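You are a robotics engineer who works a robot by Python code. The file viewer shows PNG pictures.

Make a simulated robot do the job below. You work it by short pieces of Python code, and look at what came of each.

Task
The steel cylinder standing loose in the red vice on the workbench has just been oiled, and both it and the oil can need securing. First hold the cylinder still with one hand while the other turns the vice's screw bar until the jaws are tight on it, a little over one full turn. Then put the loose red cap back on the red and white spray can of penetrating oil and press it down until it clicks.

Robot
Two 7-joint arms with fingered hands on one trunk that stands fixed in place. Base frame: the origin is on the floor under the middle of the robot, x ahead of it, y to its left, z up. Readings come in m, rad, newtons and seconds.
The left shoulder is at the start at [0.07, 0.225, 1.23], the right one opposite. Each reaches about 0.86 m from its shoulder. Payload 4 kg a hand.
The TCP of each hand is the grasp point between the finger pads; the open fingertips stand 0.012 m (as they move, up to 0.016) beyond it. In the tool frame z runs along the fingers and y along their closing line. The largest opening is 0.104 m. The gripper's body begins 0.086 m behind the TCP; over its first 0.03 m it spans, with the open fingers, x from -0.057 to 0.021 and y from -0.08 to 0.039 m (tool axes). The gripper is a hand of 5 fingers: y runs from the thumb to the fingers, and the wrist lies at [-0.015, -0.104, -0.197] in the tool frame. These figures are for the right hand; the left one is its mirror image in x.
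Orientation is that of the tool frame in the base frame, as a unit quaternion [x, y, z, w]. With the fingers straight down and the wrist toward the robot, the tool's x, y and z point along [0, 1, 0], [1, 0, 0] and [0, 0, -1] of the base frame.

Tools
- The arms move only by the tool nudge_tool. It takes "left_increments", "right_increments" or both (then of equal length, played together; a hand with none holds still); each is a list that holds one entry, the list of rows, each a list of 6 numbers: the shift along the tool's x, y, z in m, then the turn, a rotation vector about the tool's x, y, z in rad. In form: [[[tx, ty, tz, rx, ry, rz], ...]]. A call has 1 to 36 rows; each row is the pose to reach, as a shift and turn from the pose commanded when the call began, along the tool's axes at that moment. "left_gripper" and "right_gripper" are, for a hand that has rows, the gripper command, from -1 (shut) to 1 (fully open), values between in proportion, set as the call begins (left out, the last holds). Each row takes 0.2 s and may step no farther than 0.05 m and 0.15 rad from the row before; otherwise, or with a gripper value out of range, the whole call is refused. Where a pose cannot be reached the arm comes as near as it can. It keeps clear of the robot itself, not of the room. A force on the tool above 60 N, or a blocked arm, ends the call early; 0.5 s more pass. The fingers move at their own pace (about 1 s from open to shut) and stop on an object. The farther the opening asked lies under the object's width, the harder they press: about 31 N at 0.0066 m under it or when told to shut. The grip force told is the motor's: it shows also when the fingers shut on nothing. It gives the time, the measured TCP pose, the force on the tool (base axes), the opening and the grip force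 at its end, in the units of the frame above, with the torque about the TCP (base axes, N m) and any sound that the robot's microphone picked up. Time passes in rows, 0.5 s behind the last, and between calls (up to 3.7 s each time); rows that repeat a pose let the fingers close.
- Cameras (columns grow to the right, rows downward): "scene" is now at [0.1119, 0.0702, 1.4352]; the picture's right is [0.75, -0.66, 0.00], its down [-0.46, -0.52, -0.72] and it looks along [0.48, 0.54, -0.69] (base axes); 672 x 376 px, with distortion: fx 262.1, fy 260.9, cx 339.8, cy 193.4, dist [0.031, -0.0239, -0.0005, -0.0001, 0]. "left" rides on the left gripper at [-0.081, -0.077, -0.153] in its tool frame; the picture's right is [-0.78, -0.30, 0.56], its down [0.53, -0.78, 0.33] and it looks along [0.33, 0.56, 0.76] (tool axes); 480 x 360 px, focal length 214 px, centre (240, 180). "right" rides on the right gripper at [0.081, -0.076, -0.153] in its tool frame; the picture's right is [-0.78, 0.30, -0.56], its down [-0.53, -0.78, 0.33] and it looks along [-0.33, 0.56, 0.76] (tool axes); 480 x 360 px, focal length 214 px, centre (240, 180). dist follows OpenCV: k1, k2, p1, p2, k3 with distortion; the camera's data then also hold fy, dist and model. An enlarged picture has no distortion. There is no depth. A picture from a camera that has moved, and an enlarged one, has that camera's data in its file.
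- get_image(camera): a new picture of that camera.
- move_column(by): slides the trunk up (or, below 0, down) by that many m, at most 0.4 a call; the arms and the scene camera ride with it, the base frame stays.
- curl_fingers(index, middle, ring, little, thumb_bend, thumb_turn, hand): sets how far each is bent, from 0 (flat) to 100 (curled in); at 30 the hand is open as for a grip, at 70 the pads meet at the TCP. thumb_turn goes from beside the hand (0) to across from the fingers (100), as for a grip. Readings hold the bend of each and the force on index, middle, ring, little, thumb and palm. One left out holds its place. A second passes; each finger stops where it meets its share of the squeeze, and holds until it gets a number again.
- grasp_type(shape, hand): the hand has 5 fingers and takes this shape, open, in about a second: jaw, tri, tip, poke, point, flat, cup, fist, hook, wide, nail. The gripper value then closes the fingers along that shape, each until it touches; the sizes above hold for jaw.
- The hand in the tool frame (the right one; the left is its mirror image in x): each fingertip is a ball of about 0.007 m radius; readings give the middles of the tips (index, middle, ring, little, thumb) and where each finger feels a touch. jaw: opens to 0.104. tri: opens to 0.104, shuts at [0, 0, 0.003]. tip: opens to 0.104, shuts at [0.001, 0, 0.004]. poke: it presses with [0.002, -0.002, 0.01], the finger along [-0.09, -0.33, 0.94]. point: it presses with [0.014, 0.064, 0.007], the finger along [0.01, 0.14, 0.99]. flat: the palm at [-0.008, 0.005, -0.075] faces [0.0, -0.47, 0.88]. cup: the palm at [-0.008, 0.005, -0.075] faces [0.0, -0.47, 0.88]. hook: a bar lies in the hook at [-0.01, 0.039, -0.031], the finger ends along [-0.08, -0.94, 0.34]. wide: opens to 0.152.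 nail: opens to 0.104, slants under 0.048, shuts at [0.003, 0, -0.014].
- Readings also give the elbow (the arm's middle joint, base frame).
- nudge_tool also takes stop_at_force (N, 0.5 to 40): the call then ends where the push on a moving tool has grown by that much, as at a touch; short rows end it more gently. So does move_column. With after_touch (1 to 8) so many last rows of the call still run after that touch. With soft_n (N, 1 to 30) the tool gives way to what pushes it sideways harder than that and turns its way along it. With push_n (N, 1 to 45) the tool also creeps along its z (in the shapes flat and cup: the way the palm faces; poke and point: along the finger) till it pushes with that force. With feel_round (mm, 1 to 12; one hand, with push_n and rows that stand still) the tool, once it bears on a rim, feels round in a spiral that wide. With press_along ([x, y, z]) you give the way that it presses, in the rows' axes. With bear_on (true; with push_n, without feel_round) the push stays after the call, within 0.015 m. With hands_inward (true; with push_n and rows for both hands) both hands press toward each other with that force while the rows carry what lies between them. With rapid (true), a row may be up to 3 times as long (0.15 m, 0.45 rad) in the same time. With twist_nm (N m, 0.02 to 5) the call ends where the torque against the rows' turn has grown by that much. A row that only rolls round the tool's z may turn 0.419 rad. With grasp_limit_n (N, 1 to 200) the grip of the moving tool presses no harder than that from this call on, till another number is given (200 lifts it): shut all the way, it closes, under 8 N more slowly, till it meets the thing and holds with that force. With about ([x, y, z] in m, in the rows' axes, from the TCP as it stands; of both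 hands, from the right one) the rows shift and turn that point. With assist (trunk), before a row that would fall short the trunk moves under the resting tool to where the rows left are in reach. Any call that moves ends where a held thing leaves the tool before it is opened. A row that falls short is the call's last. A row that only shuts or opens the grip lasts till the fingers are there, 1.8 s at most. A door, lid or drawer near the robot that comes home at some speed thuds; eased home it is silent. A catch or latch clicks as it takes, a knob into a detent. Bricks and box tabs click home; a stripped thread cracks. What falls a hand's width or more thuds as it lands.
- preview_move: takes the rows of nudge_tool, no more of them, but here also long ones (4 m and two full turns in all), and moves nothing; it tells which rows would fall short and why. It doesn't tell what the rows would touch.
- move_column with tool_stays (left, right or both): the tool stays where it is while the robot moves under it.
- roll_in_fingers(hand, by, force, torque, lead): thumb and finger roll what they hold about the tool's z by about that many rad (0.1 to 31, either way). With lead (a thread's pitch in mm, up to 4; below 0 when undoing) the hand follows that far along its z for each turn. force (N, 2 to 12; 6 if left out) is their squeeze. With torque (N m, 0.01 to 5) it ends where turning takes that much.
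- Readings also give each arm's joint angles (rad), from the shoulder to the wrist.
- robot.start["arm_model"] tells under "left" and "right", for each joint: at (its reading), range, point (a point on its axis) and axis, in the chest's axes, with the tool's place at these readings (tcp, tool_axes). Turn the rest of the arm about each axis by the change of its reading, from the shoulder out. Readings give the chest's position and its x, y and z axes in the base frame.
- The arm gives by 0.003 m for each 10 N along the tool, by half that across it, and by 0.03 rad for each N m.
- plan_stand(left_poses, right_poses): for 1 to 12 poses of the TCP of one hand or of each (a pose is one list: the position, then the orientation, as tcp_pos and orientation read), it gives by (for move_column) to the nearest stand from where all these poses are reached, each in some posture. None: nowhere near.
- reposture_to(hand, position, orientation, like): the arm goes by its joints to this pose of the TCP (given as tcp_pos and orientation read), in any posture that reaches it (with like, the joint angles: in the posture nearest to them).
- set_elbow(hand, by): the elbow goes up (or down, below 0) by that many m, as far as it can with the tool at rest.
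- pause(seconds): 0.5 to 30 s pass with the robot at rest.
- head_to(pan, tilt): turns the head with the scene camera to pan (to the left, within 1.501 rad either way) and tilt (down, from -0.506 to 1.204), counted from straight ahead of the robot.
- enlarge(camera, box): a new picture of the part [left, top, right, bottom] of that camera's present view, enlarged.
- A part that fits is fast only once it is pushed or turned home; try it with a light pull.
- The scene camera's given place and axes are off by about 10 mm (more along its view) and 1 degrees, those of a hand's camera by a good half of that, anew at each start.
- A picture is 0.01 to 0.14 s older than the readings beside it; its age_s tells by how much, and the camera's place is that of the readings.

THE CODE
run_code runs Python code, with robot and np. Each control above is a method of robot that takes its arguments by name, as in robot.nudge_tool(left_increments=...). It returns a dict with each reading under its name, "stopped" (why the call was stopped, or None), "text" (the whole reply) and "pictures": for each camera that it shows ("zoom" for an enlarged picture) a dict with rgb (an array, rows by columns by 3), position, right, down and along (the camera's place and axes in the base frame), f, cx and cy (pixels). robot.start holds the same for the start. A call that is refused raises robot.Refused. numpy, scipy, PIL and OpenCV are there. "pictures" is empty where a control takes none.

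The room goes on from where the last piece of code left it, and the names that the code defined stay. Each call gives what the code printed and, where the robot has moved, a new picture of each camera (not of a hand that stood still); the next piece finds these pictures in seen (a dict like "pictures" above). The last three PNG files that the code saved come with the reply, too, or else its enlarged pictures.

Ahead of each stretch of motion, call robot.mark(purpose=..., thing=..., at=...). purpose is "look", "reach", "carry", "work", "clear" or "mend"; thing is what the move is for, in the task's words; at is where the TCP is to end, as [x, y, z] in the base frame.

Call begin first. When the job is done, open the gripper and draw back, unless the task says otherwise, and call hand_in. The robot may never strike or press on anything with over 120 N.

Request:
begin()

```text
The code runs in /workdir/runs/start0.
time: 0.0
left_tcp_pos: [0.335, 0.51, 1.1808]
left_orientation: [0.707, 0.707, 0.0, 0.0]
left_wrist_force: [0.2, 1.4, 0.0]
left_ft_torque: [0.0, -0.02, -0.01]
left_grip_width: 0.1035
left_finger_force: 0.1
left_shape: jaw
left_bend: [30.0, 30.0, 30.0, 30.0, 30.0, 97.0]
left_finger forces: [0.1, 0.1, 0.1, 0.1, 0.0, 0.1]
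left_fingertips: [[-0.0059, 0.0583, 0.0026], [0.0109, 0.0589, 0.0039], [0.028, 0.0602, 0.0008], [0.0432, 0.0577, -0.0198], [-0.0003, -0.0581, 0.0024]]
left_joint angles: [-0.599, 1.225, 1.41, 2.032, 1.538, -1.749, 0.122]
left_elbow: [0.0188, 0.5398, 1.1515]
right_tcp_pos: [0.537, 0.0431, 1.2375]
right_orientation: [0.707, 0.707, 0.001, -0.001]
right_wrist_force: [0.0, 0.1, 0.8]
right_ft_torque: [0.0, 0.0, 0.02]
right_grip_width: 0.1036
right_finger_force: 0.0
right_shape: jaw
right_bend: [30.0, 30.0, 30.0, 30.0, 30.0, 97.0]
right_finger forces: [0.1, 0.0, 0.0, 0.0, 0.1, 0.1]
right_fingertips: [[0.006, 0.0575, 0.0029], [-0.0107, 0.0595, 0.0043], [-0.0277, 0.0589, -0.0006], [-0.043, 0.0574, -0.0191], [-0.0004, -0.0591, 0.0022]]
right_joint angles: [2.037, 0.195, -1.511, 1.545, -1.749, 1.59, -1.799]
right_elbow: [0.3623, -0.2717, 1.3793]
trunk travel left (down, up): [-0.725, 0.215]
chest position: [-0.0, 0.0012, 1.2293]
chest axes: [[1.0, 0.0004, -0.0002], [-0.0004, 1.0, -0.0002], [0.0002, 0.0002, 1.0]]
head pan, tilt: [0.846, 0.764]
at 0 s; pictures: scene, right, left
```

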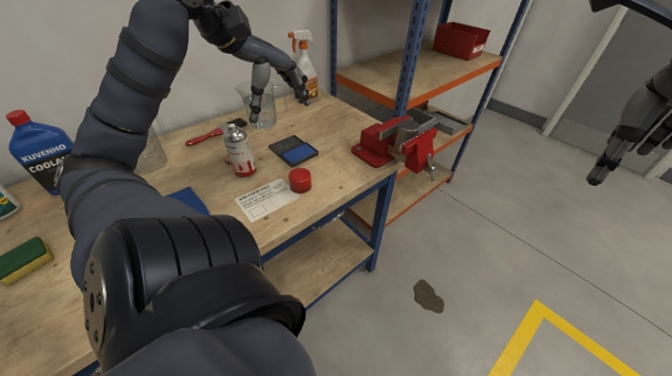

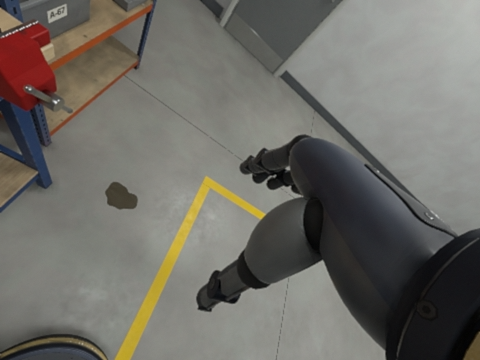

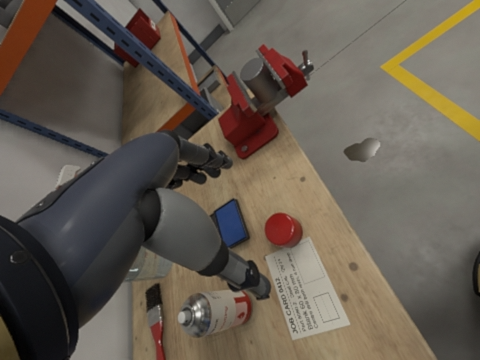

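```python
import json
from PIL import Image
s=robot.start
print(s.keys())
for k,p in s['pictures'].items():
    print(k,{a:(b if a!='rgb' else b.shape) for a,b in p.items()})
print(s['arm_model'])
z1=robot.enlarge(camera='scene',box=[340,85,470,195])
print({a:(b if a!='rgb' else b.shape) for a,b in z1['pictures']['zoom'].items()})
z2=robot.enlarge(camera='left',box=[205,30,325,165])
z3=robot.enlarge(camera='right',box=[0,15,110,135])
```

```text
dict_keys(['stopped', 'text', 'time', 'left_tcp_pos', 'left_orientation', 'left_wrist_force', 'left_ft_torque', 'left_grip_width', 'left_finger_force', 'left_shape', 'left_bend', 'left_finger forces', 'left_fingertips', 'left_joint angles', 'left_elbow', 'right_tcp_pos', 'right_orientation', 'right_wrist_force', 'right_ft_torque', 'right_grip_width', 'right_finger_force', 'right_shape', 'right_bend', 'right_finger forces', 'right_fingertips', 'right_joint angles', 'right_elbow', 'trunk travel left (down, up)', 'chest position', 'chest axes', 'head pan, tilt', 'pictures', 'arm_model'])
scene {'position': array([0.1119, 0.0702, 1.4352]), 'right': array([ 0.7494, -0.6621,  0.    ]), 'down': array([-0.4583, -0.5188, -0.7217]), 'along': array([ 0.4778,  0.5408, -0.6922]), 'f': 262.1, 'cx': 339.8, 'cy': 193.4, 'fy': 260.9, 'dist': array([ 0.031 , -0.0239, -0.0005, -0.0001,  0.    ]), 'model': 'radial', 'age_s': 0.04, 'rgb': (376, 672, 3)}
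right {'position': array([0.4622, 0.124 , 1.3891]), 'right': array([ 0.2967, -0.7765,  0.556 ]), 'down': array([-0.7768, -0.5348, -0.3326]), 'along': array([ 0.5555, -0.3332, -0.7617]), 'f': 214.3, 'cx': 240.0, 'cy': 180.0, 'age_s': 0.04, 'rgb': (360, 480, 3)}
left {'position': array([0.2585, 0.429 , 1.3328]), 'right': array([-0.2958, -0.7761, -0.5569]), 'down': array([-0.7771,  0.5346, -0.3322]), 'along': array([ 0.5556,  0.3345, -0.7612]), 'f': 214.3, 'cx': 240.0, 'cy': 180.0, 'age_s': 0.034, 'rgb': (360, 480, 3)}
{'left': {'at': [-0.59935, 1.22574, 1.40935, 2.03191, 1.53781, -1.74969, 0.12147], 'range': [[-1.15192, 2.96706], [-0.40143, 2.56563], [-2.56563, 2.56563], [0.03491, 2.51327], [-2.86234, 2.86234], [-2.00713, 2.00713], [-3.00197, 3.00197]], 'point': [[0.0698, 0.1547, 0.0001], [0.0698, 0.2247, 0.0001], [0.0509, 0.3179, -0.0275], [0.02, 0.542, -0.0784], [0.0892, 0.5499, -0.005], [0.231, 0.5246, 0.1489], [0.2641, 0.5246, 0.105]], 'axis': [[0.0, -1.0, -0.0002], [0.8258, 0.0001, -0.564], [0.1907, -0.9411, 0.2791], [0.7298, -0.0542, -0.6815], [-0.6728, 0.1199, -0.73], [-0.0971, -0.9925, -0.0736], [-0.602, -0.0003, 0.7985]], 'slides': [False, False, False, False, False, False, False], 'tcp': [0.3355, 0.5097, -0.0483], 'tool_axes': [[0.0004, 1.0, 0.0006], [1.0, -0.0004, 0.0003], [0.0003, 0.0006, -1.0]]}, 'right': {'at': [2.03628, 0.19618, -1.51093, 1.54392, -1.74865, 1.58982, -1.79926], 'range': [[-1.15192, 2.96706], [-0.40143, 2.56563], [-2.56563, 2.56563], [0.03491, 2.51327], [-2.86234, 2.86234], [-2.00713, 2.00713], [-3.00197, 3.00197]], 'point': [[0.0698, -0.1553, 0.0], [0.0698, -0.2253, 0.0], [0.1566, -0.2446, 0.0436], [0.362, -0.2701, 0.1481], [0.3963, -0.1779, 0.172], [0.4323, 0.0273, 0.2043], [0.4654, 0.0273, 0.1603]], 'axis': [[0.0, -1.0, -0.0002], [0.4489, 0.0002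, -0.8936], [0.8764, -0.195, 0.4403], [-0.4586, -0.0589, 0.8867], [0.1705, 0.9734, 0.1529], [-0.7773, 0.2282, -0.5863], [0.6023, 0.0003, -0.7983]], 'slides': [False, False, False, False, False, False, False], 'tcp': [0.5369, 0.0424, 0.0071], 'tool_axes': [[0.0012, 1.0, 0.0012], [1.0, -0.0012, 0.0006], [0.0006, 0.0012, -1.0]]}}
{'position': array([0.1119, 0.0702, 1.4352]), 'right': array([ 0.7494, -0.6621,  0.    ]), 'down': array([-0.4583, -0.5188, -0.7217]), 'along': array([ 0.4778,  0.5408, -0.6922]), 'f': 899.8, 'cx': 113.4, 'cy': 371.9, 'age_s': 0.04, 'rgb': (378, 672, 3)}
at 0 s; pictures: 002_zoom.png, 003_zoom.png, 004_zoom.png
```

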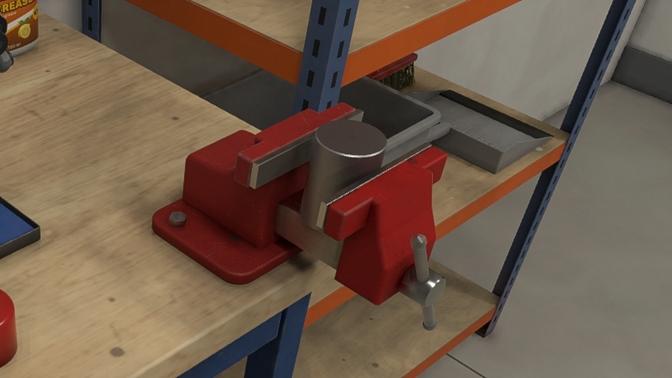

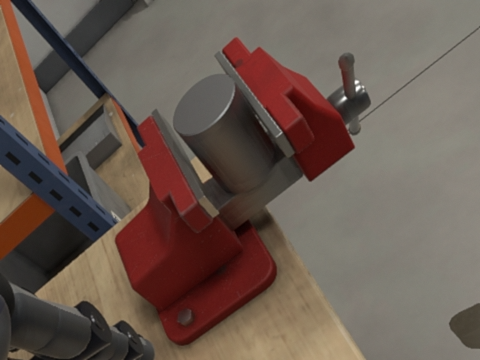

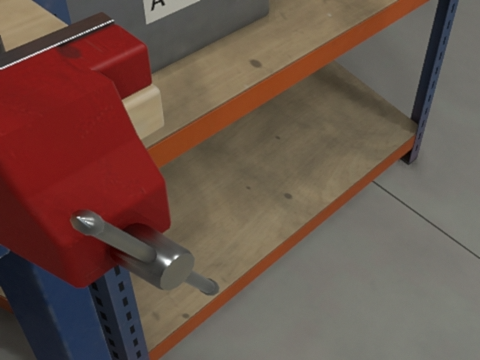

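```python
import cv2
from scipy.spatial.transform import Rotation as Rot
np.set_printoptions(precision=4,suppress=True,linewidth=150)
def ray(p,u,v):
    if 'dist' in p and p.get('dist') is not None:
        K=np.array([[p['f'],0,p['cx']],[0,p.get('fy',p['f']),p['cy']],[0,0,1.]])
        x,y=cv2.undistortPoints(np.array([[[u,v]]],float),K,np.array(p['dist'],float))[0,0]
    else:
        x=(u-p['cx'])/p['f']; y=(v-p['cy'])/p['f']
    d=x*np.array(p['right'])+y*np.array(p['down'])+np.array(p['along'])
    return np.array(p['position']),d/np.linalg.norm(d)
def tri(*obs):
    A=np.zeros((3,3));b=np.zeros(3);rs=[]
    for p,u,v in obs:
        o,d=ray(p,u,v);M=np.eye(3)-np.outer(d,d);A+=M;b+=M@o;rs.append((o,M))
    X=np.linalg.solve(A,b)
    return X,[round(float(np.linalg.norm(M@(X-o))),4) for o,M in rs]
def onz(p,u,v,z):
    o,d=ray(p,u,v);return o+d*(z-o[2])/d[2]
def proj(p,X):
    d=np.array(X)-p['position'];x=d@p['right']/(d@p['along']);y=d@p['down']/(d@p['along'])
    if 'dist' in p and p.get('dist') is not None:
        k1,k2,p1,p2,k3=p['dist'];r2=x*x+y*y;s=1+k1*r2+k2*r2*r2+k3*r2**3
        x,y=x*s+2*p1*x*y+p2*(r2+2*x*x),y*s+p1*(r2+2*y*y)+2*p2*x*y
    return np.array([p['f']*x+p['cx'],p.get('fy',p['f'])*y+p['cy']])
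def zoom(cam,box): return robot.enlarge(camera=cam,box=box)['pictures']['zoom']
def save(p,name,scale=2,grid=0):
    im=cv2.resize(np.ascontiguousarray(p['rgb']).astype(np.uint8),None,fx=scale,fy=scale,interpolation=cv2.INTER_CUBIC)
    if grid:
        h,w=p['rgb'].shape[:2]
        for x in range(0,w,grid):
            cv2.line(im,(x*scale,0),(x*scale,8),(255,255,0),1);cv2.putText(im,str(x),(x*scale+2,20),0,0.4,(255,255,0),1)
        for y in range(0,h,grid):
            cv2.line(im,(0,y*scale),(8,y*scale),(255,255,0),1);cv2.putText(im,str(y),(10,y*scale+5),0,0.4,(255,255,0),1)
    Image.fromarray(im).save(name)
S1=z1['pictures']['zoom'];L1=z2['pictures']['zoom'];R1=z3['pictures']['zoom']
S2=zoom('scene',[380,105,470,185]);L2=zoom('left',[230,35,320,110]);R2=zoom('right',[0,65,80,125])
save(S2,'a.png');save(L2,'b.png');save(R2,'c.png')
```

```text
at 0 s; pictures: a.png, b.png, c.png
```

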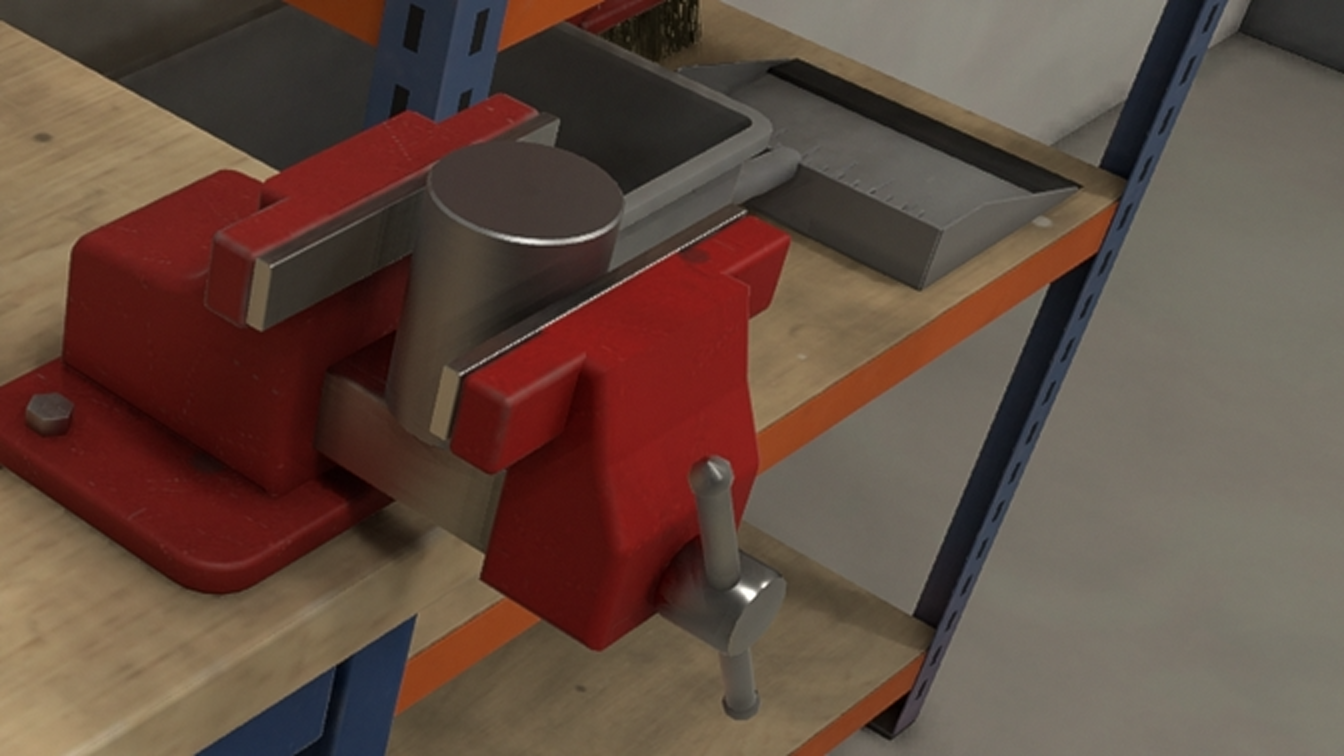

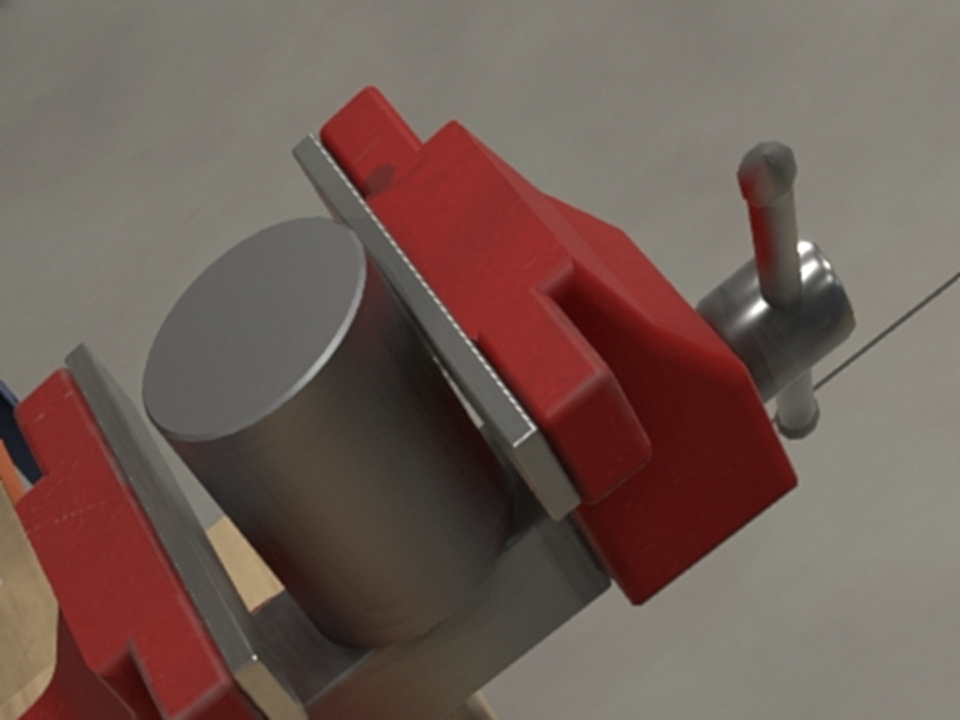

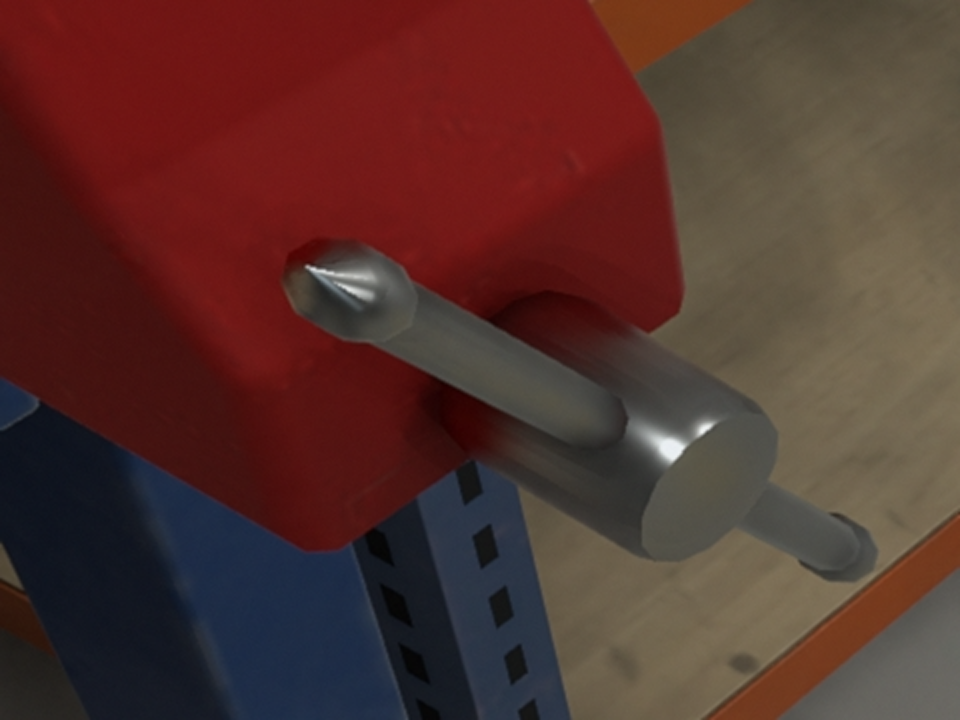

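```python
def T(name,*obs):
    X,r=tri(*[(p,u/2,v/2) for p,u,v in obs]);print(name,X,r);return X
b1=T('ball top',(S2,712,477),(L2,767,175),(R2,350,290))
b2=T('ball bot',(S2,741,703),(L2,797,416),(R2,838,547))
T('ball top LR',(L2,767,175),(R2,350,290))
T('ball bot LR',(L2,797,416),(R2,838,547))
T('hub end',(S2,757,615),(R2,709,487))
T('cyl top',(S2,525,191),(L2,254,327))
T('mj near outer',(S2,459,374),(L2,535,429))
T('mj near inner',(S2,443,366),(L2,514,446))
T('mj far outer',(S2,746,212),(L2,312,135),(R1,226,38))
T('fj near inner',(S2,271,264),(L2,255,657))
T('fj far inner',(S2,558,120),(L2,83,344))
T('body bottom corner',(S2,598,650),(L2,795,484),(R2,318,548))
print((b1+b2)/2,b1-b2,np.linalg.norm(b1-b2))
S3=zoom('scene',[205,110,335,205]);L3=zoom('left',[165,200,325,350])
save(S3,'a.png');save(L3,'b.png')
save(s['pictures']['scene'],'c.png')
```

```text
ball top [0.6505 0.3346 1.0275] [0.0091, 0.0052, 0.0068]
ball bot [0.7188 0.3345 0.9056] [0.0094, 0.0051, 0.0086]
ball top LR [0.6528 0.3351 1.0179] [0.0024, 0.0024]
ball bot LR [0.7248 0.334  0.8911] [0.0031, 0.0031]
hub end [0.6686 0.3123 0.9891] [0.0057, 0.0057]
cyl top [0.6874 0.4361 1.0605] [0.008, 0.008]
mj near outer [0.6189 0.4024 1.0447] [0.007, 0.007]
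mj near inner [0.6181 0.4074 1.0453] [0.0069, 0.0069]
mj far outer [0.7541 0.3989 1.0408] [0.0106, 0.0054, 0.0074]
fj near inner [0.6171 0.4722 1.0481] [0.008, 0.008]
fj far inner [0.7565 0.4727 1.0442] [0.0084, 0.0084]
body bottom corner [0.6513 0.3541 0.9526] [0.0095, 0.0054, 0.008]
[0.6846 0.3345 0.9666] [-0.0683  0.0001  0.1219] 0.1397611313583795
at 0 s; pictures: a.png, b.png, c.png
```

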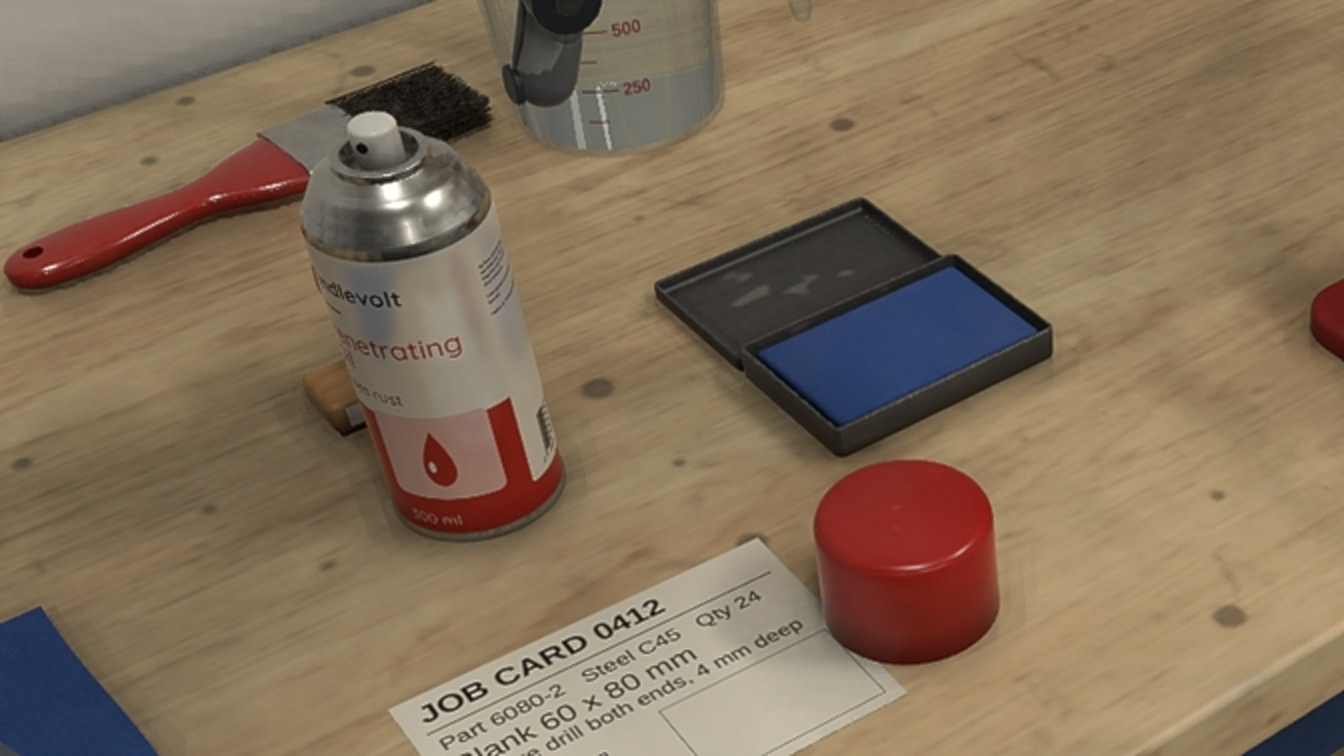

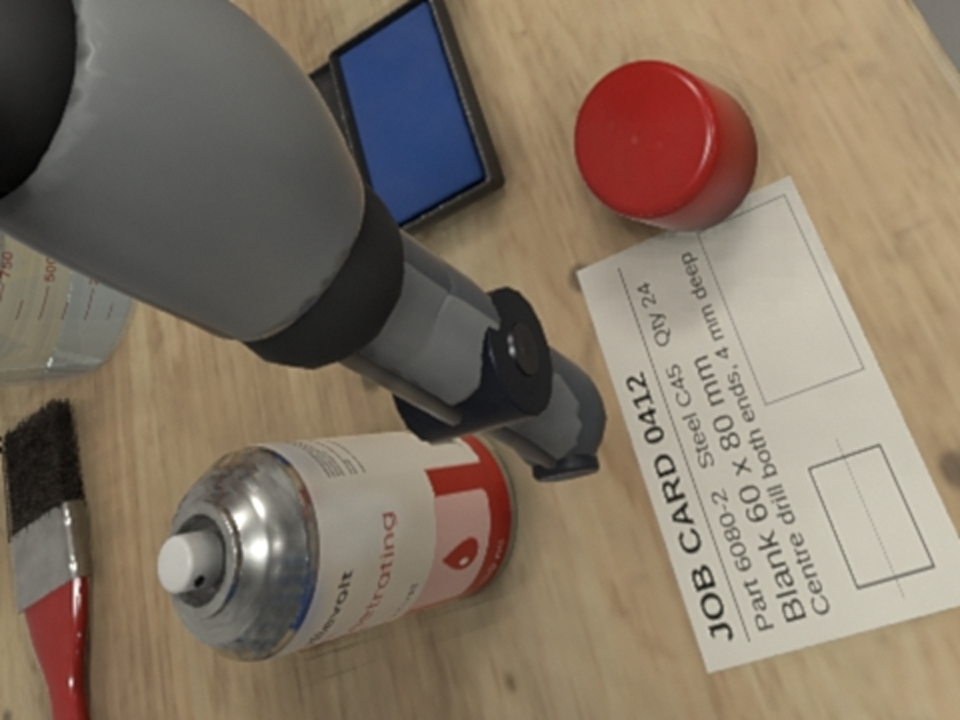

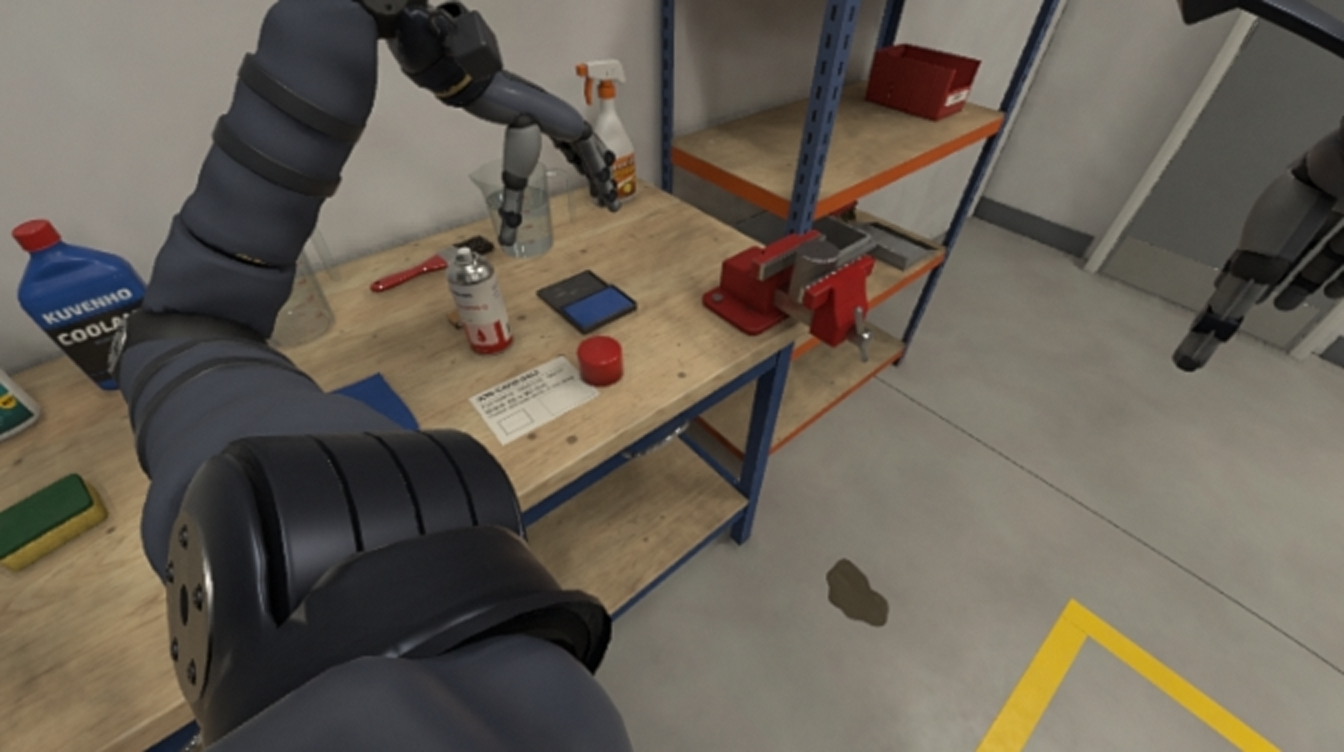

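```python
def Rm(r,h): return Rot.from_quat(r[h+'_orientation']).as_matrix()
def tips(r,h): return np.array(r[h+'_tcp_pos'])+np.array(r[h+'_fingertips'])@Rm(r,h).T
def overlay(p,pts,name,scale=2,rad=0.007):
    im=cv2.resize(np.ascontiguousarray(p['rgb']).astype(np.uint8),None,fx=scale,fy=scale,interpolation=cv2.INTER_CUBIC)
    for X in pts:
        uv=proj(p,X)*scale;d=(np.array(X)-p['position'])@p['along']
        if d>0 and np.all(np.abs(uv)<1e4):
            cv2.circle(im,tuple(int(round(a)) for a in uv),max(1,int(rad*p['f']/d*scale)),(0,255,0),1);cv2.circle(im,tuple(int(round(a)) for a in uv),1,(0,255,0),-1)
    Image.fromarray(im).save(name)
S4=zoom('scene',[235,55,335,135]);S5=zoom('scene',[570,110,672,200]);L4=zoom('left',[160,130,300,310])
overlay(S4,tips(s,'left'),'a.png');overlay(S5,tips(s,'right'),'b.png');overlay(L4,tips(s,'left'),'c.png')
for p,h in((S4,'left'),(S5,'right'),(L4,'left')): print([proj(p,X)*2 for X in tips(s,h)])
```

```text
[array([841.3518, 541.8315]), array([800.1835, 520.0569]), array([760.0085, 479.3742]), array([701.309, 372.442]), array([347.4877, 712.8728])]
[array([601.1458, 305.6108]), array([723.3204, 351.4676]), array([882.2107, 373.8516]), array([1118.1304,  319.8214]), array([453.1954, 631.9681])]
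[array([472.5152, 147.8531]), array([426.3258, 183.597 ]), array([370.3621, 210.4988]), array([273.004 , 223.8327]), array([619.1948, 643.7963])]
at 0 s; pictures: a.png, b.png, c.png
```

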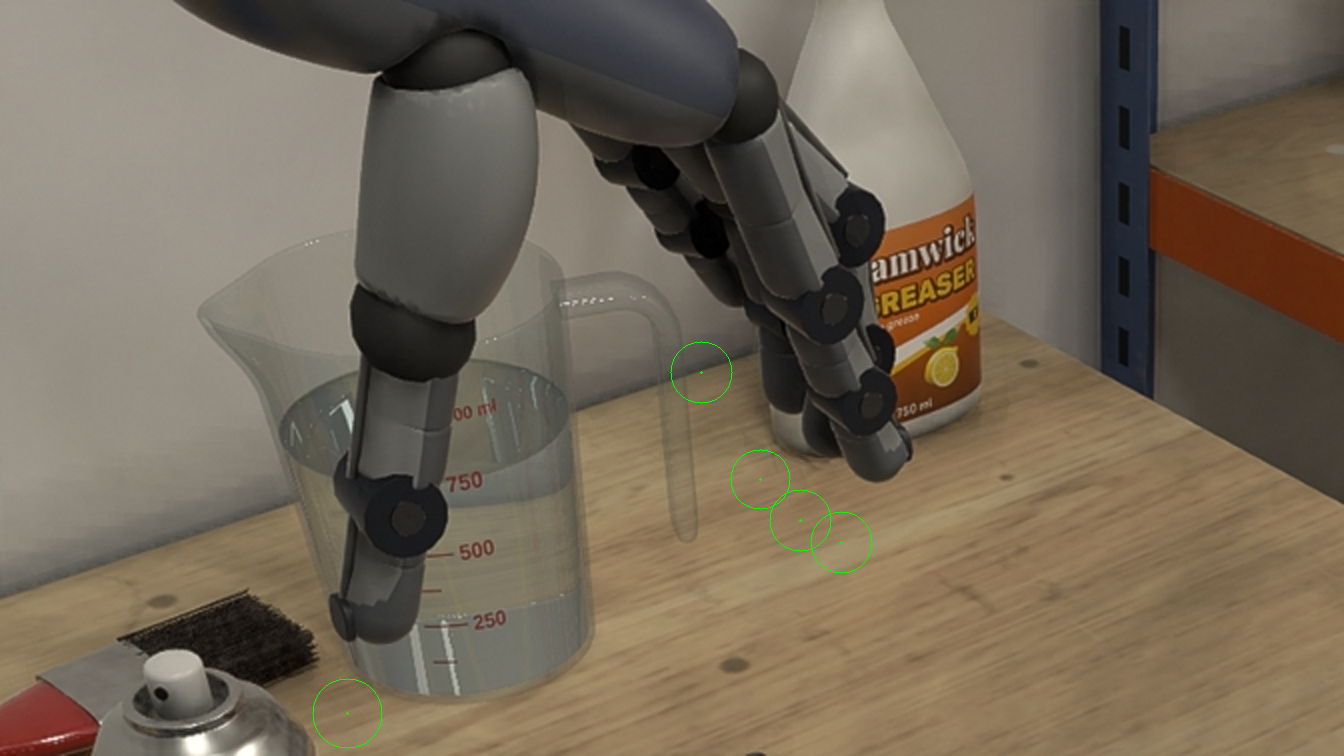

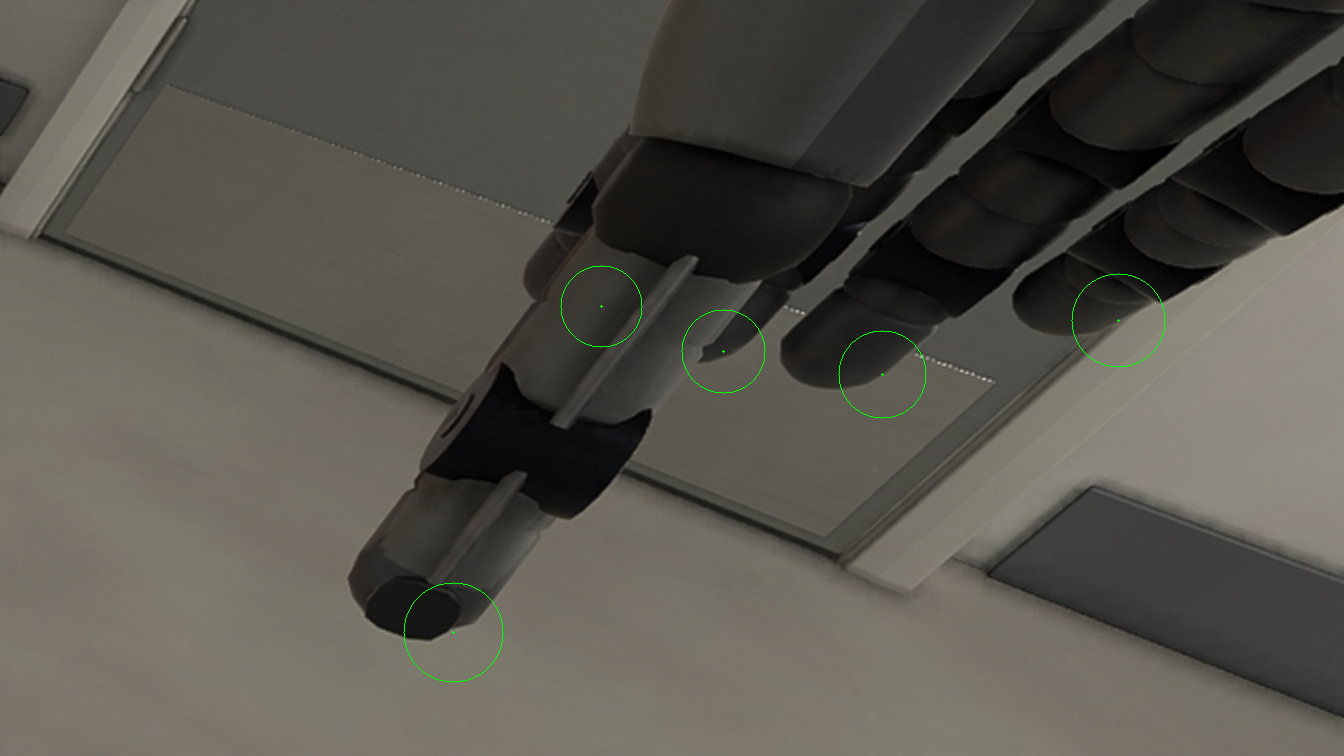

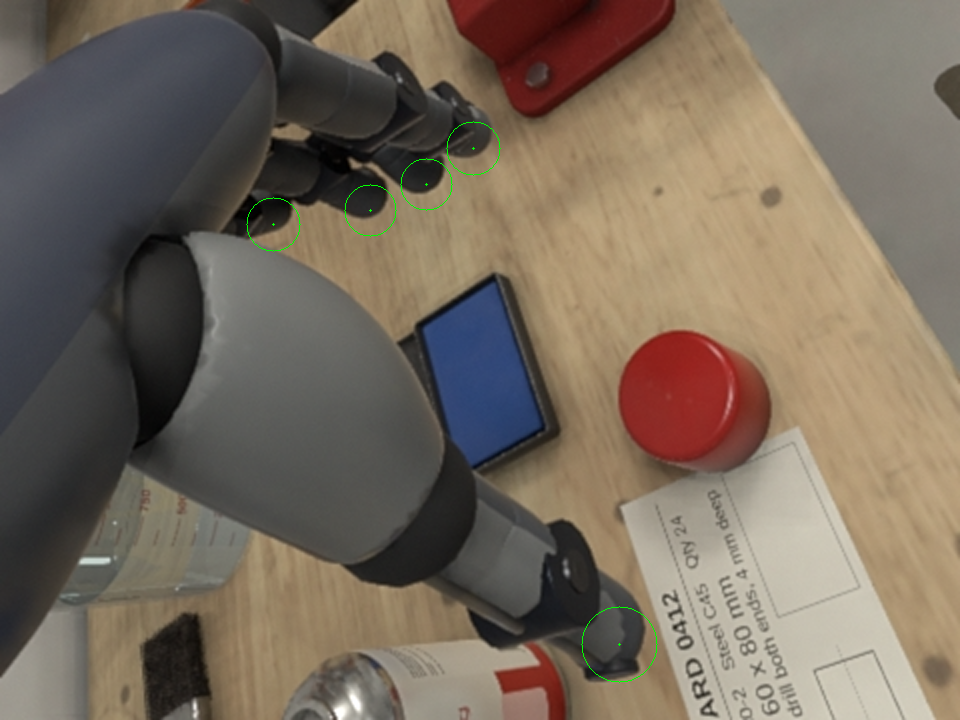

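```python
R4=zoom('right',[90,130,320,320]);S6=zoom('scene',[390,260,570,340]);L5=zoom('left',[330,40,440,175])
overlay(R4,tips(s,'right'),'a.png');save(S6,'b.png');save(L5,'c.png')
print([proj(R4,X)*2 for X in tips(s,'right')])
```

```text
[array([655.8621, 146.8025]), array([700.6119, 176.7765]), array([756.6086, 205.4959]), array([844.9445, 218.4074]), array([518.4749, 627.013 ])]
at 0 s; pictures: a.png, b.png, c.png
```

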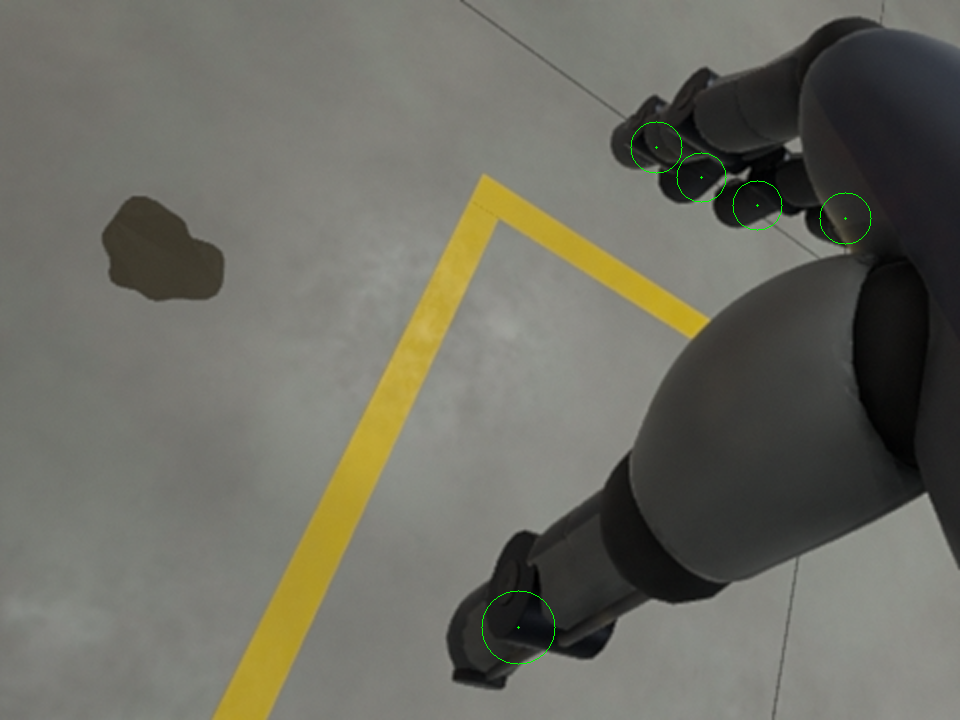

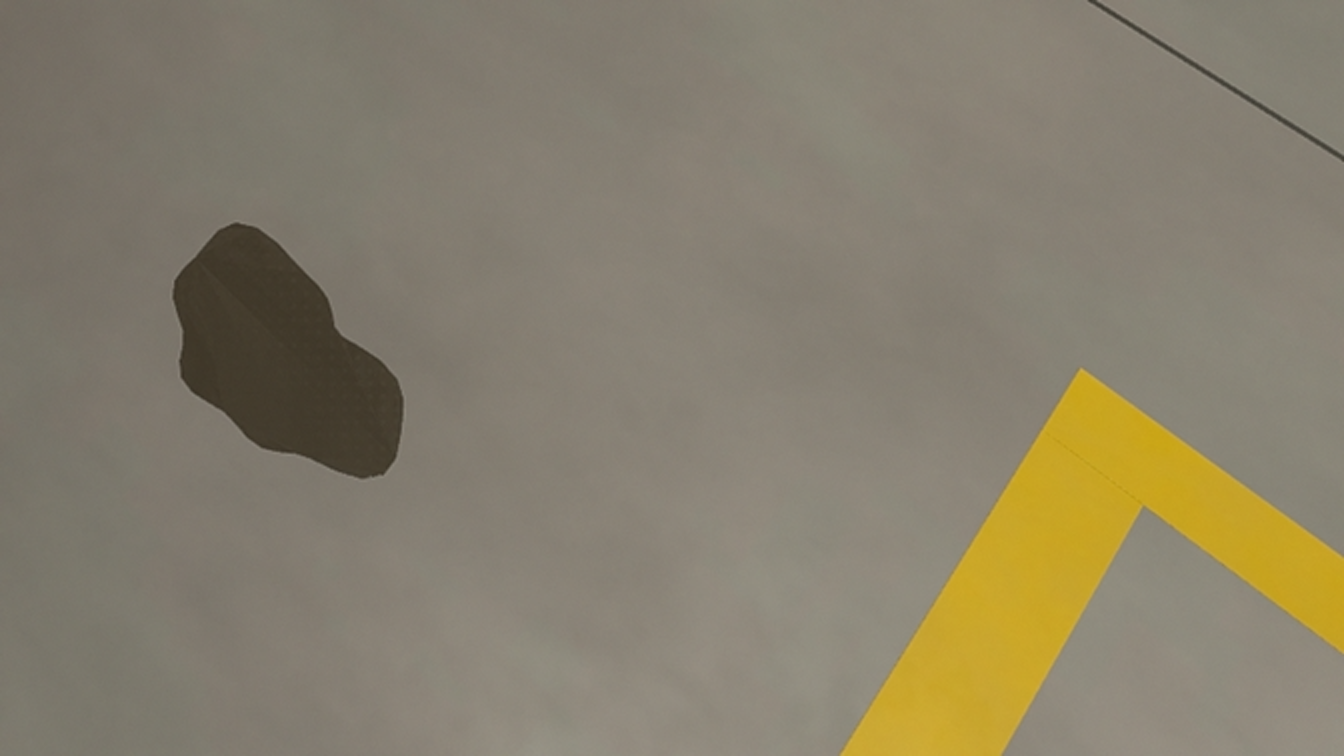

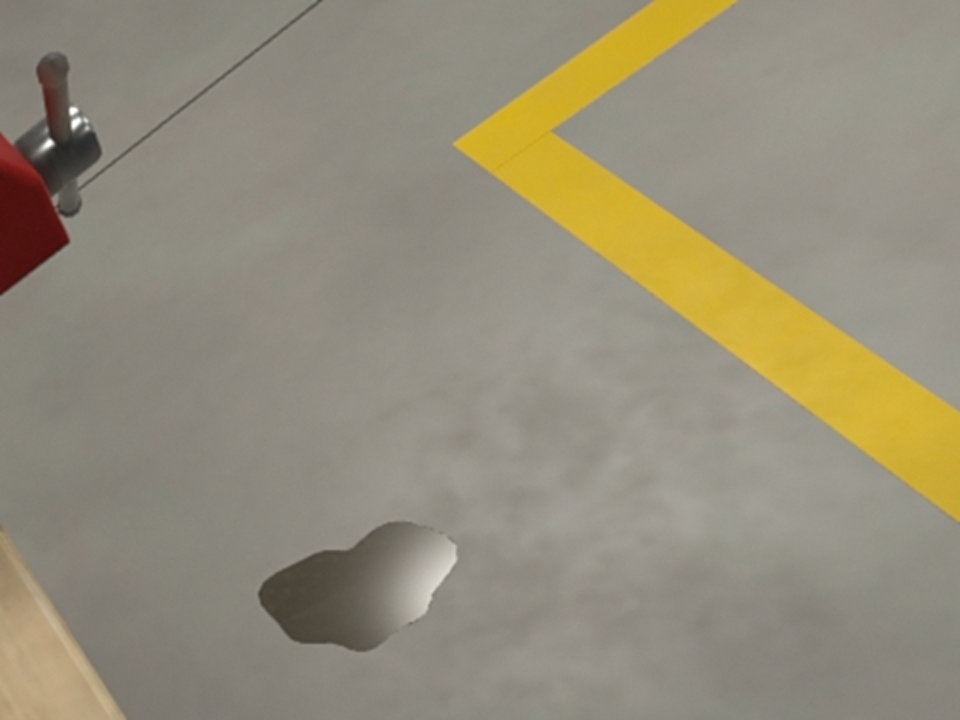

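```python
from scipy.optimize import least_squares
for p in (S1,S2,S3,S4,S5,S6): p['cam']='scene'
for p in (L1,L2,L3,L4,L5): p['cam']='left'
for p in (R1,R2,R4): p['cam']='right'
CAL={c:np.zeros(6) for c in('scene','left','right')}
def cor(p,cal=None,cam=None):
    c=(cal or CAL)[cam or p['cam']]
    B=np.array([p['right'],p['down'],p['along']]).T
    u,_,vt=np.linalg.svd(B);B=u@vt
    B2=B@Rot.from_rotvec(c[:3]).as_matrix()
    q=dict(p);q['position']=np.array(p['position'])+B@c[3:];q['right'],q['down'],q['along']=B2.T
    return q
# name: (list of obs (pic,u2x,v2x), zfix or None)
PTS={
'b1':[(S2,712,477),(L2,767,175),(R2,350,290)],
'b2':[(S2,741,703),(L2,797,416),(R2,838,547)],
'hub':[(S2,757,615),(R2,709,487)],
'cyl':[(S2,525,191),(L2,254,327)],
'mjno':[(S2,459,374),(L2,535,429)],
'mjni':[(S2,443,366),(L2,514,446)],
'mjfo':[(S2,746,212),(L2,312,135),(R1,226,38)],
'fjni':[(S2,271,264),(L2,255,657)],
'fjfi':[(S2,558,120),(L2,83,344)],
'bolt':[(S2,49,408),(L4,538,73)],
'tapeo':[(S6,1081,368),(L5,453,144),(R4,484,174)],
'tapei':[(S6,1143,506),(L5,551,131),(R4,498,219)],
'stain':[(S6,337,331),(L5,349,549),(R4,188,232)],
'card1':[(S3,757,538),(L3,577,271)],
'card2':[(S3,907,692),(L3,791,177)],
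'card3':[(S3,388,710),(L3,708,673)],
'knot1':[(S3,1229,616),(L4,770,196)],
'knot2':[(S3,1217,495),(L4,658,191)],
'noz':[(S3,372,124),(L3,176,564)],
'nozhole':[(S3,362,149),(L3,200,580)],
'cap':[(S3,903,514),(L3,644,139)],
'pad1':[(S3,954,256),(L4,497,273)],
'pad2':[(S3,1051,326),(L4,547,427)],
}
tl=tips(s,'left');tr=tips(s,'right')
KN=[(S4,877,450,tl[0]),(S4,382,607,tl[4]),(S5,405,585,tr[4]),(S5,825,347,tr[2]),(S5,1058,292,tr[3]),
(L4,466,134,tl[0]),(L4,419,170,tl[1]),(L4,362,195,tl[2]),(L4,266,209,tl[3]),(L4,609,634,tl[4]),
(R4,635,144,tr[0]),(R4,683,180,tr[1]),(R4,737,204,tr[2]),(R4,829,217,tr[3]),(R4,484,637,tr[4])]
FLOOR=['tapeo','tapei','stain'];BENCH=['card1','card2','card3','knot1','knot2']
EXTRA=[]
def solve():
    global CAL,P,ZB
    names=list(PTS)
    x0=np.concatenate([np.zeros(18),[0.92]]+[tri(*[(p,u/2,v/2) for p,u,v in PTS[n]])[0] for n in names])
    def res(x):
        cal={'scene':x[:6],'left':x[6:12],'right':x[12:18]};zb=x[18];X=dict(zip(names,x[19:].reshape(-1,3)))
        r=list(x[:3]/0.017)+list(x[3:6]/0.01)+list(x[6:9]/0.01)+list(x[9:12]/0.006)+list(x[12:15]/0.01)+list(x[15:18]/0.006)
        cache={}
        def C(p):
            if id(p) not in cache: cache[id(p)]=cor(p,cal)
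            return cache[id(p)]
        for n in names:
            for p,u,v in PTS[n]: r+=list((proj(C(p),X[n])-[u/2,v/2])/p['f']/0.0012)
        for p,u,v,Y in KN:
            q=C(p);d=(Y-q['position'])@q['along'];r+=list((proj(q,Y)-[u/2,v/2])/p['f']*d/0.0015)
        for n in FLOOR:r.append(X[n][2]/0.002)
        for n in BENCH:r.append((X[n][2]-zb)/0.0007)
        for a in('mjni','mjfo','fjni','fjfi'):r.append((X[a][2]-X['mjno'][2])/0.0007)
        r.append((X['noz'][2]-X['nozhole'][2]-0.006)/0.01)
        for f in EXTRA:r+=list(f(X,zb))
        return np.array(r)
    o=least_squares(res,x0,loss='soft_l1',x_scale=0.01);x=o.x
    CAL={'scene':x[:6],'left':x[6:12],'right':x[12:18]};ZB=x[18];P=dict(zip(names,x[19:].reshape(-1,3)))
    cov=np.linalg.inv(o.jac.T@o.jac);sd=np.sqrt(np.diag(cov))
    print('cost',o.cost,len(o.fun),'max',np.abs(o.fun).max(),'zb',ZB,sd[18]);print(CAL)
    for i,n in enumerate(names):print(n,P[n],sd[19+3*i:22+3*i])
    return o
o=solve()
```

```text
cost 129.828014938622 165 max 99.60869093672372 zb 0.8989786381410322 0.0026016365026171116
{'scene': array([-0.0297,  0.0146, -0.0161, -0.0112,  0.0036, -0.009 ]), 'left': array([ 0.0016,  0.0019, -0.0014,  0.0018,  0.0039, -0.0017]), 'right': array([0.004 , 0.006 , 0.0029, 0.0043, 0.0004, 0.0021])}
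b1 [0.6607 0.3328 1.0105] [0.0022 0.0013 0.0019]
b2 [0.7355 0.3316 0.8799] [0.003  0.0019 0.0024]
hub [0.6967 0.3206 0.9473] [0.003  0.0018 0.0029]
cyl [0.6967 0.4357 1.0415] [0.0031 0.0017 0.0025]
mjno [0.6275 0.4008 1.0244] [0.0022 0.0014 0.0021]
mjni [0.6272 0.4061 1.0245] [0.0023 0.0014 0.0022]
mjfo [0.7679 0.3995 1.0242] [0.003  0.0019 0.0022]
fjni [0.628  0.4746 1.0244] [0.0023 0.0016 0.0022]
fjfi [0.768  0.4735 1.0242] [0.0031 0.0021 0.0022]
bolt [0.6305 0.5632 0.9217] [0.0034 0.0022 0.0035]
tapeo [ 1.3399 -0.2137 -0.0001] [0.0092 0.0069 0.002 ]
tapei [ 1.2692 -0.2826  0.    ] [0.0087 0.0067 0.0019]
stain [0.941  0.1715 0.0001] [0.0071 0.0052 0.002 ]
card1 [0.3657 0.6264 0.899 ] [0.0021 0.002  0.0027]
card2 [0.3607 0.5218 0.8991] [0.0019 0.0015 0.0027]
card3 [0.2175 0.6331 0.8989] [0.0021 0.0021 0.0027]
knot1 [0.4761 0.4774 0.899 ] [0.0023 0.0014 0.0026]
knot2 [0.5177 0.5319 0.899 ] [0.0025 0.0017 0.0026]
noz [0.2999 0.7223 1.0589] [0.0019 0.0038 0.0034]
nozhole [0.2934 0.7185 1.0534] [0.0019 0.0037 0.0033]
cap [0.3883 0.5578 0.9441] [0.002  0.0018 0.0032]
pad1 [0.4687 0.6013 0.9969] [0.0034 0.0028 0.0046]
pad2 [0.3821 0.5972 1.0068] [0.0021 0.0021 0.0032]
at 0 s; pictures: none, as the robot has not moved
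```

```python
PTS['pad1']=[(S3,954,256),(L4,418,323)];PTS['pad2']=[(S3,1051,326),(L4,497,273)]
o=solve()
print(np.round(o.fun,1))
```

```text
cost 14.053550346440673 165 max 2.004620300590656 zb 0.8990325443660337 0.002542868053790335
{'scene': array([-0.0296,  0.0148, -0.0161, -0.0113,  0.0037, -0.009 ]), 'left': array([ 0.0016,  0.0019, -0.0015,  0.0018,  0.0039, -0.0017]), 'right': array([0.0041, 0.0061, 0.0029, 0.0043, 0.0004, 0.0021])}
b1 [0.6607 0.3328 1.0105] [0.0022 0.0013 0.0019]
b2 [0.7355 0.3316 0.8799] [0.0029 0.0019 0.0024]
hub [0.6967 0.3206 0.9473] [0.0029 0.0018 0.0029]
cyl [0.6967 0.4357 1.0416] [0.003  0.0017 0.0025]
mjno [0.6276 0.4007 1.0244] [0.0022 0.0014 0.0021]
mjni [0.6272 0.4061 1.0246] [0.0023 0.0014 0.0022]
mjfo [0.7679 0.3995 1.0242] [0.0029 0.0019 0.0022]
fjni [0.628  0.4746 1.0245] [0.0022 0.0016 0.0022]
fjfi [0.768  0.4735 1.0242] [0.0031 0.0021 0.0022]
bolt [0.6305 0.5632 0.9217] [0.0034 0.0022 0.0035]
tapeo [ 1.3401 -0.2138 -0.0001] [0.009  0.0069 0.002 ]
tapei [ 1.2693 -0.2827  0.    ] [0.0085 0.0067 0.0019]
stain [0.9411 0.1714 0.0001] [0.0071 0.0052 0.002 ]
card1 [0.3656 0.6263 0.899 ] [0.0021 0.0019 0.0026]
card2 [0.3606 0.5217 0.8992] [0.0019 0.0015 0.0026]
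card3 [0.2175 0.633  0.899 ] [0.0021 0.002  0.0026]
knot1 [0.4761 0.4774 0.899 ] [0.0023 0.0014 0.0026]
knot2 [0.5177 0.5319 0.899 ] [0.0025 0.0017 0.0026]
noz [0.2998 0.7223 1.0589] [0.0019 0.0037 0.0033]
nozhole [0.2934 0.7185 1.0535] [0.0019 0.0035 0.0033]
cap [0.3883 0.5578 0.9441] [0.0021 0.0017 0.0031]
pad1 [0.5221 0.7095 0.9159] [0.0038 0.0038 0.0048]
pad2 [0.5217 0.6431 0.9154] [0.0031 0.0026 0.0038]
[-1.7  0.9 -0.9 -1.1  0.4 -0.9  0.2  0.2 -0.1  0.3  0.6 -0.3  0.4  0.6  0.3  0.7  0.1  0.3 -0.7  0.4 -0.1 -0.3  0.1 -0.1  0.1  0.1  0.3  0.1 -0.
 -0.3  0.1  0.1 -0.1 -0.1 -0.2  0.4 -0.2 -0.2  0.1  0.1 -0.   0.1  0.5  0.   0.   0.3 -0.5 -0.   0.1 -0.3  0.  -0.1  0.   0.3 -0.1 -0.  -0.3 -0.2
  0.1 -0.2  0.4 -0.4  0.2  0.3  0.2  0.3  0.  -0.3 -1.  -0.4 -0.1  0.1  0.  -0.   0.  -0.1 -0.2 -0.8 -0.5  0.4  1.2  2.   0.5 -0.2  0.1  0.3 -0.3
  0.7 -0.2 -0.2 -0.2 -0.2  0.1 -0.1  0.5 -0.4  0.1  0.4  0.3 -0.3  0.1  0.2 -0.2 -0.   0.  -0.1  0.4  0.1 -0.1  0.1 -1.2  0.3 -0.1 -0.5  0.9 -0.5
  0.1  0.5 -0.4  0.2 -0.1 -0.3 -1.  -0.   0.   0.5  0.8 -0.5  0.4 -0.7 -0.4 -0.  -0.3  0.1 -0.1  0.1  0.2  0.4  0.   0.1 -0.4 -1.8 -0.   0.7 -0.4
 -0.3  0.1  0.6 -0.6  0.5  0.7 -0.1 -0.   0.   0.1 -0.   0.2 -0.1 -0.  -0.   0.3 -0.3  0.1 -0.2 -0.1]
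at 0 s; pictures: none, as the robot has not moved
```

```python
def circ(c,r,axis=(0,0,1),n=60):
    a=np.array(axis,float);a/=np.linalg.norm(a);u=np.cross(a,[1,0,0] if abs(a[0])<.9 else [0,1,0]);u/=np.linalg.norm(u);v=np.cross(a,u)
    t=np.linspace(0,2*np.pi,n,endpoint=False);return np.array(c)+r*(np.outer(np.cos(t),u)+np.outer(np.sin(t),v))
def draw(p,pts,name,scale=2):
    q=cor(p);im=cv2.resize(np.ascontiguousarray(p['rgb']).astype(np.uint8),None,fx=scale,fy=scale,interpolation=cv2.INTER_CUBIC)
    for X in pts:
        if (np.array(X)-q['position'])@q['along']>0.01:
            uv=proj(q,X)*scale
            if np.all(np.abs(uv)<1e4): cv2.circle(im,tuple(int(round(a)) for a in uv),1,(0,255,0),-1)
    Image.fromarray(im).save(name)
pts=list(circ(P['cyl'],0.03))+list(circ(P['cyl']-[0,0,0.08],0.03))+list(circ([0.698,0.3206,0.9452],0.016,(0,1,0)))+list(circ([0.698,0.356,0.9452],0.016,(0,1,0)))
draw(S2,pts,'a.png');draw(L2,pts,'b.png');draw(R2,pts,'c.png')
print('bench corner',onz(cor(S4),1000/2,318/2,0.9),onz(cor(S1),310,293,0.9),onz(cor(S3),1344/2,560/2,0.9))
print('shelf corner', tri((cor(S1),302,57),(cor(L1),115,215)))
for z in(0.0,):print('shelf foot',onz(cor(R1),412,165,0),onz(cor(S1),486,337,0), onz(cor(s['pictures']['right'],cam='right'),46,146,0))
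```

```text
bench corner [0.8417 1.0386 0.9   ] [0.6633 0.4195 0.9   ] [0.5287 0.4712 0.9   ]
shelf corner (array([0.7426, 0.5547, 1.0242]), [0.0339, 0.0339])
shelf foot [1.8004 0.6257 0.    ] [1.8055 0.629  0.    ] [0.9468 0.6382 0.    ]
at 0 s; pictures: a.png, b.png, c.png
```

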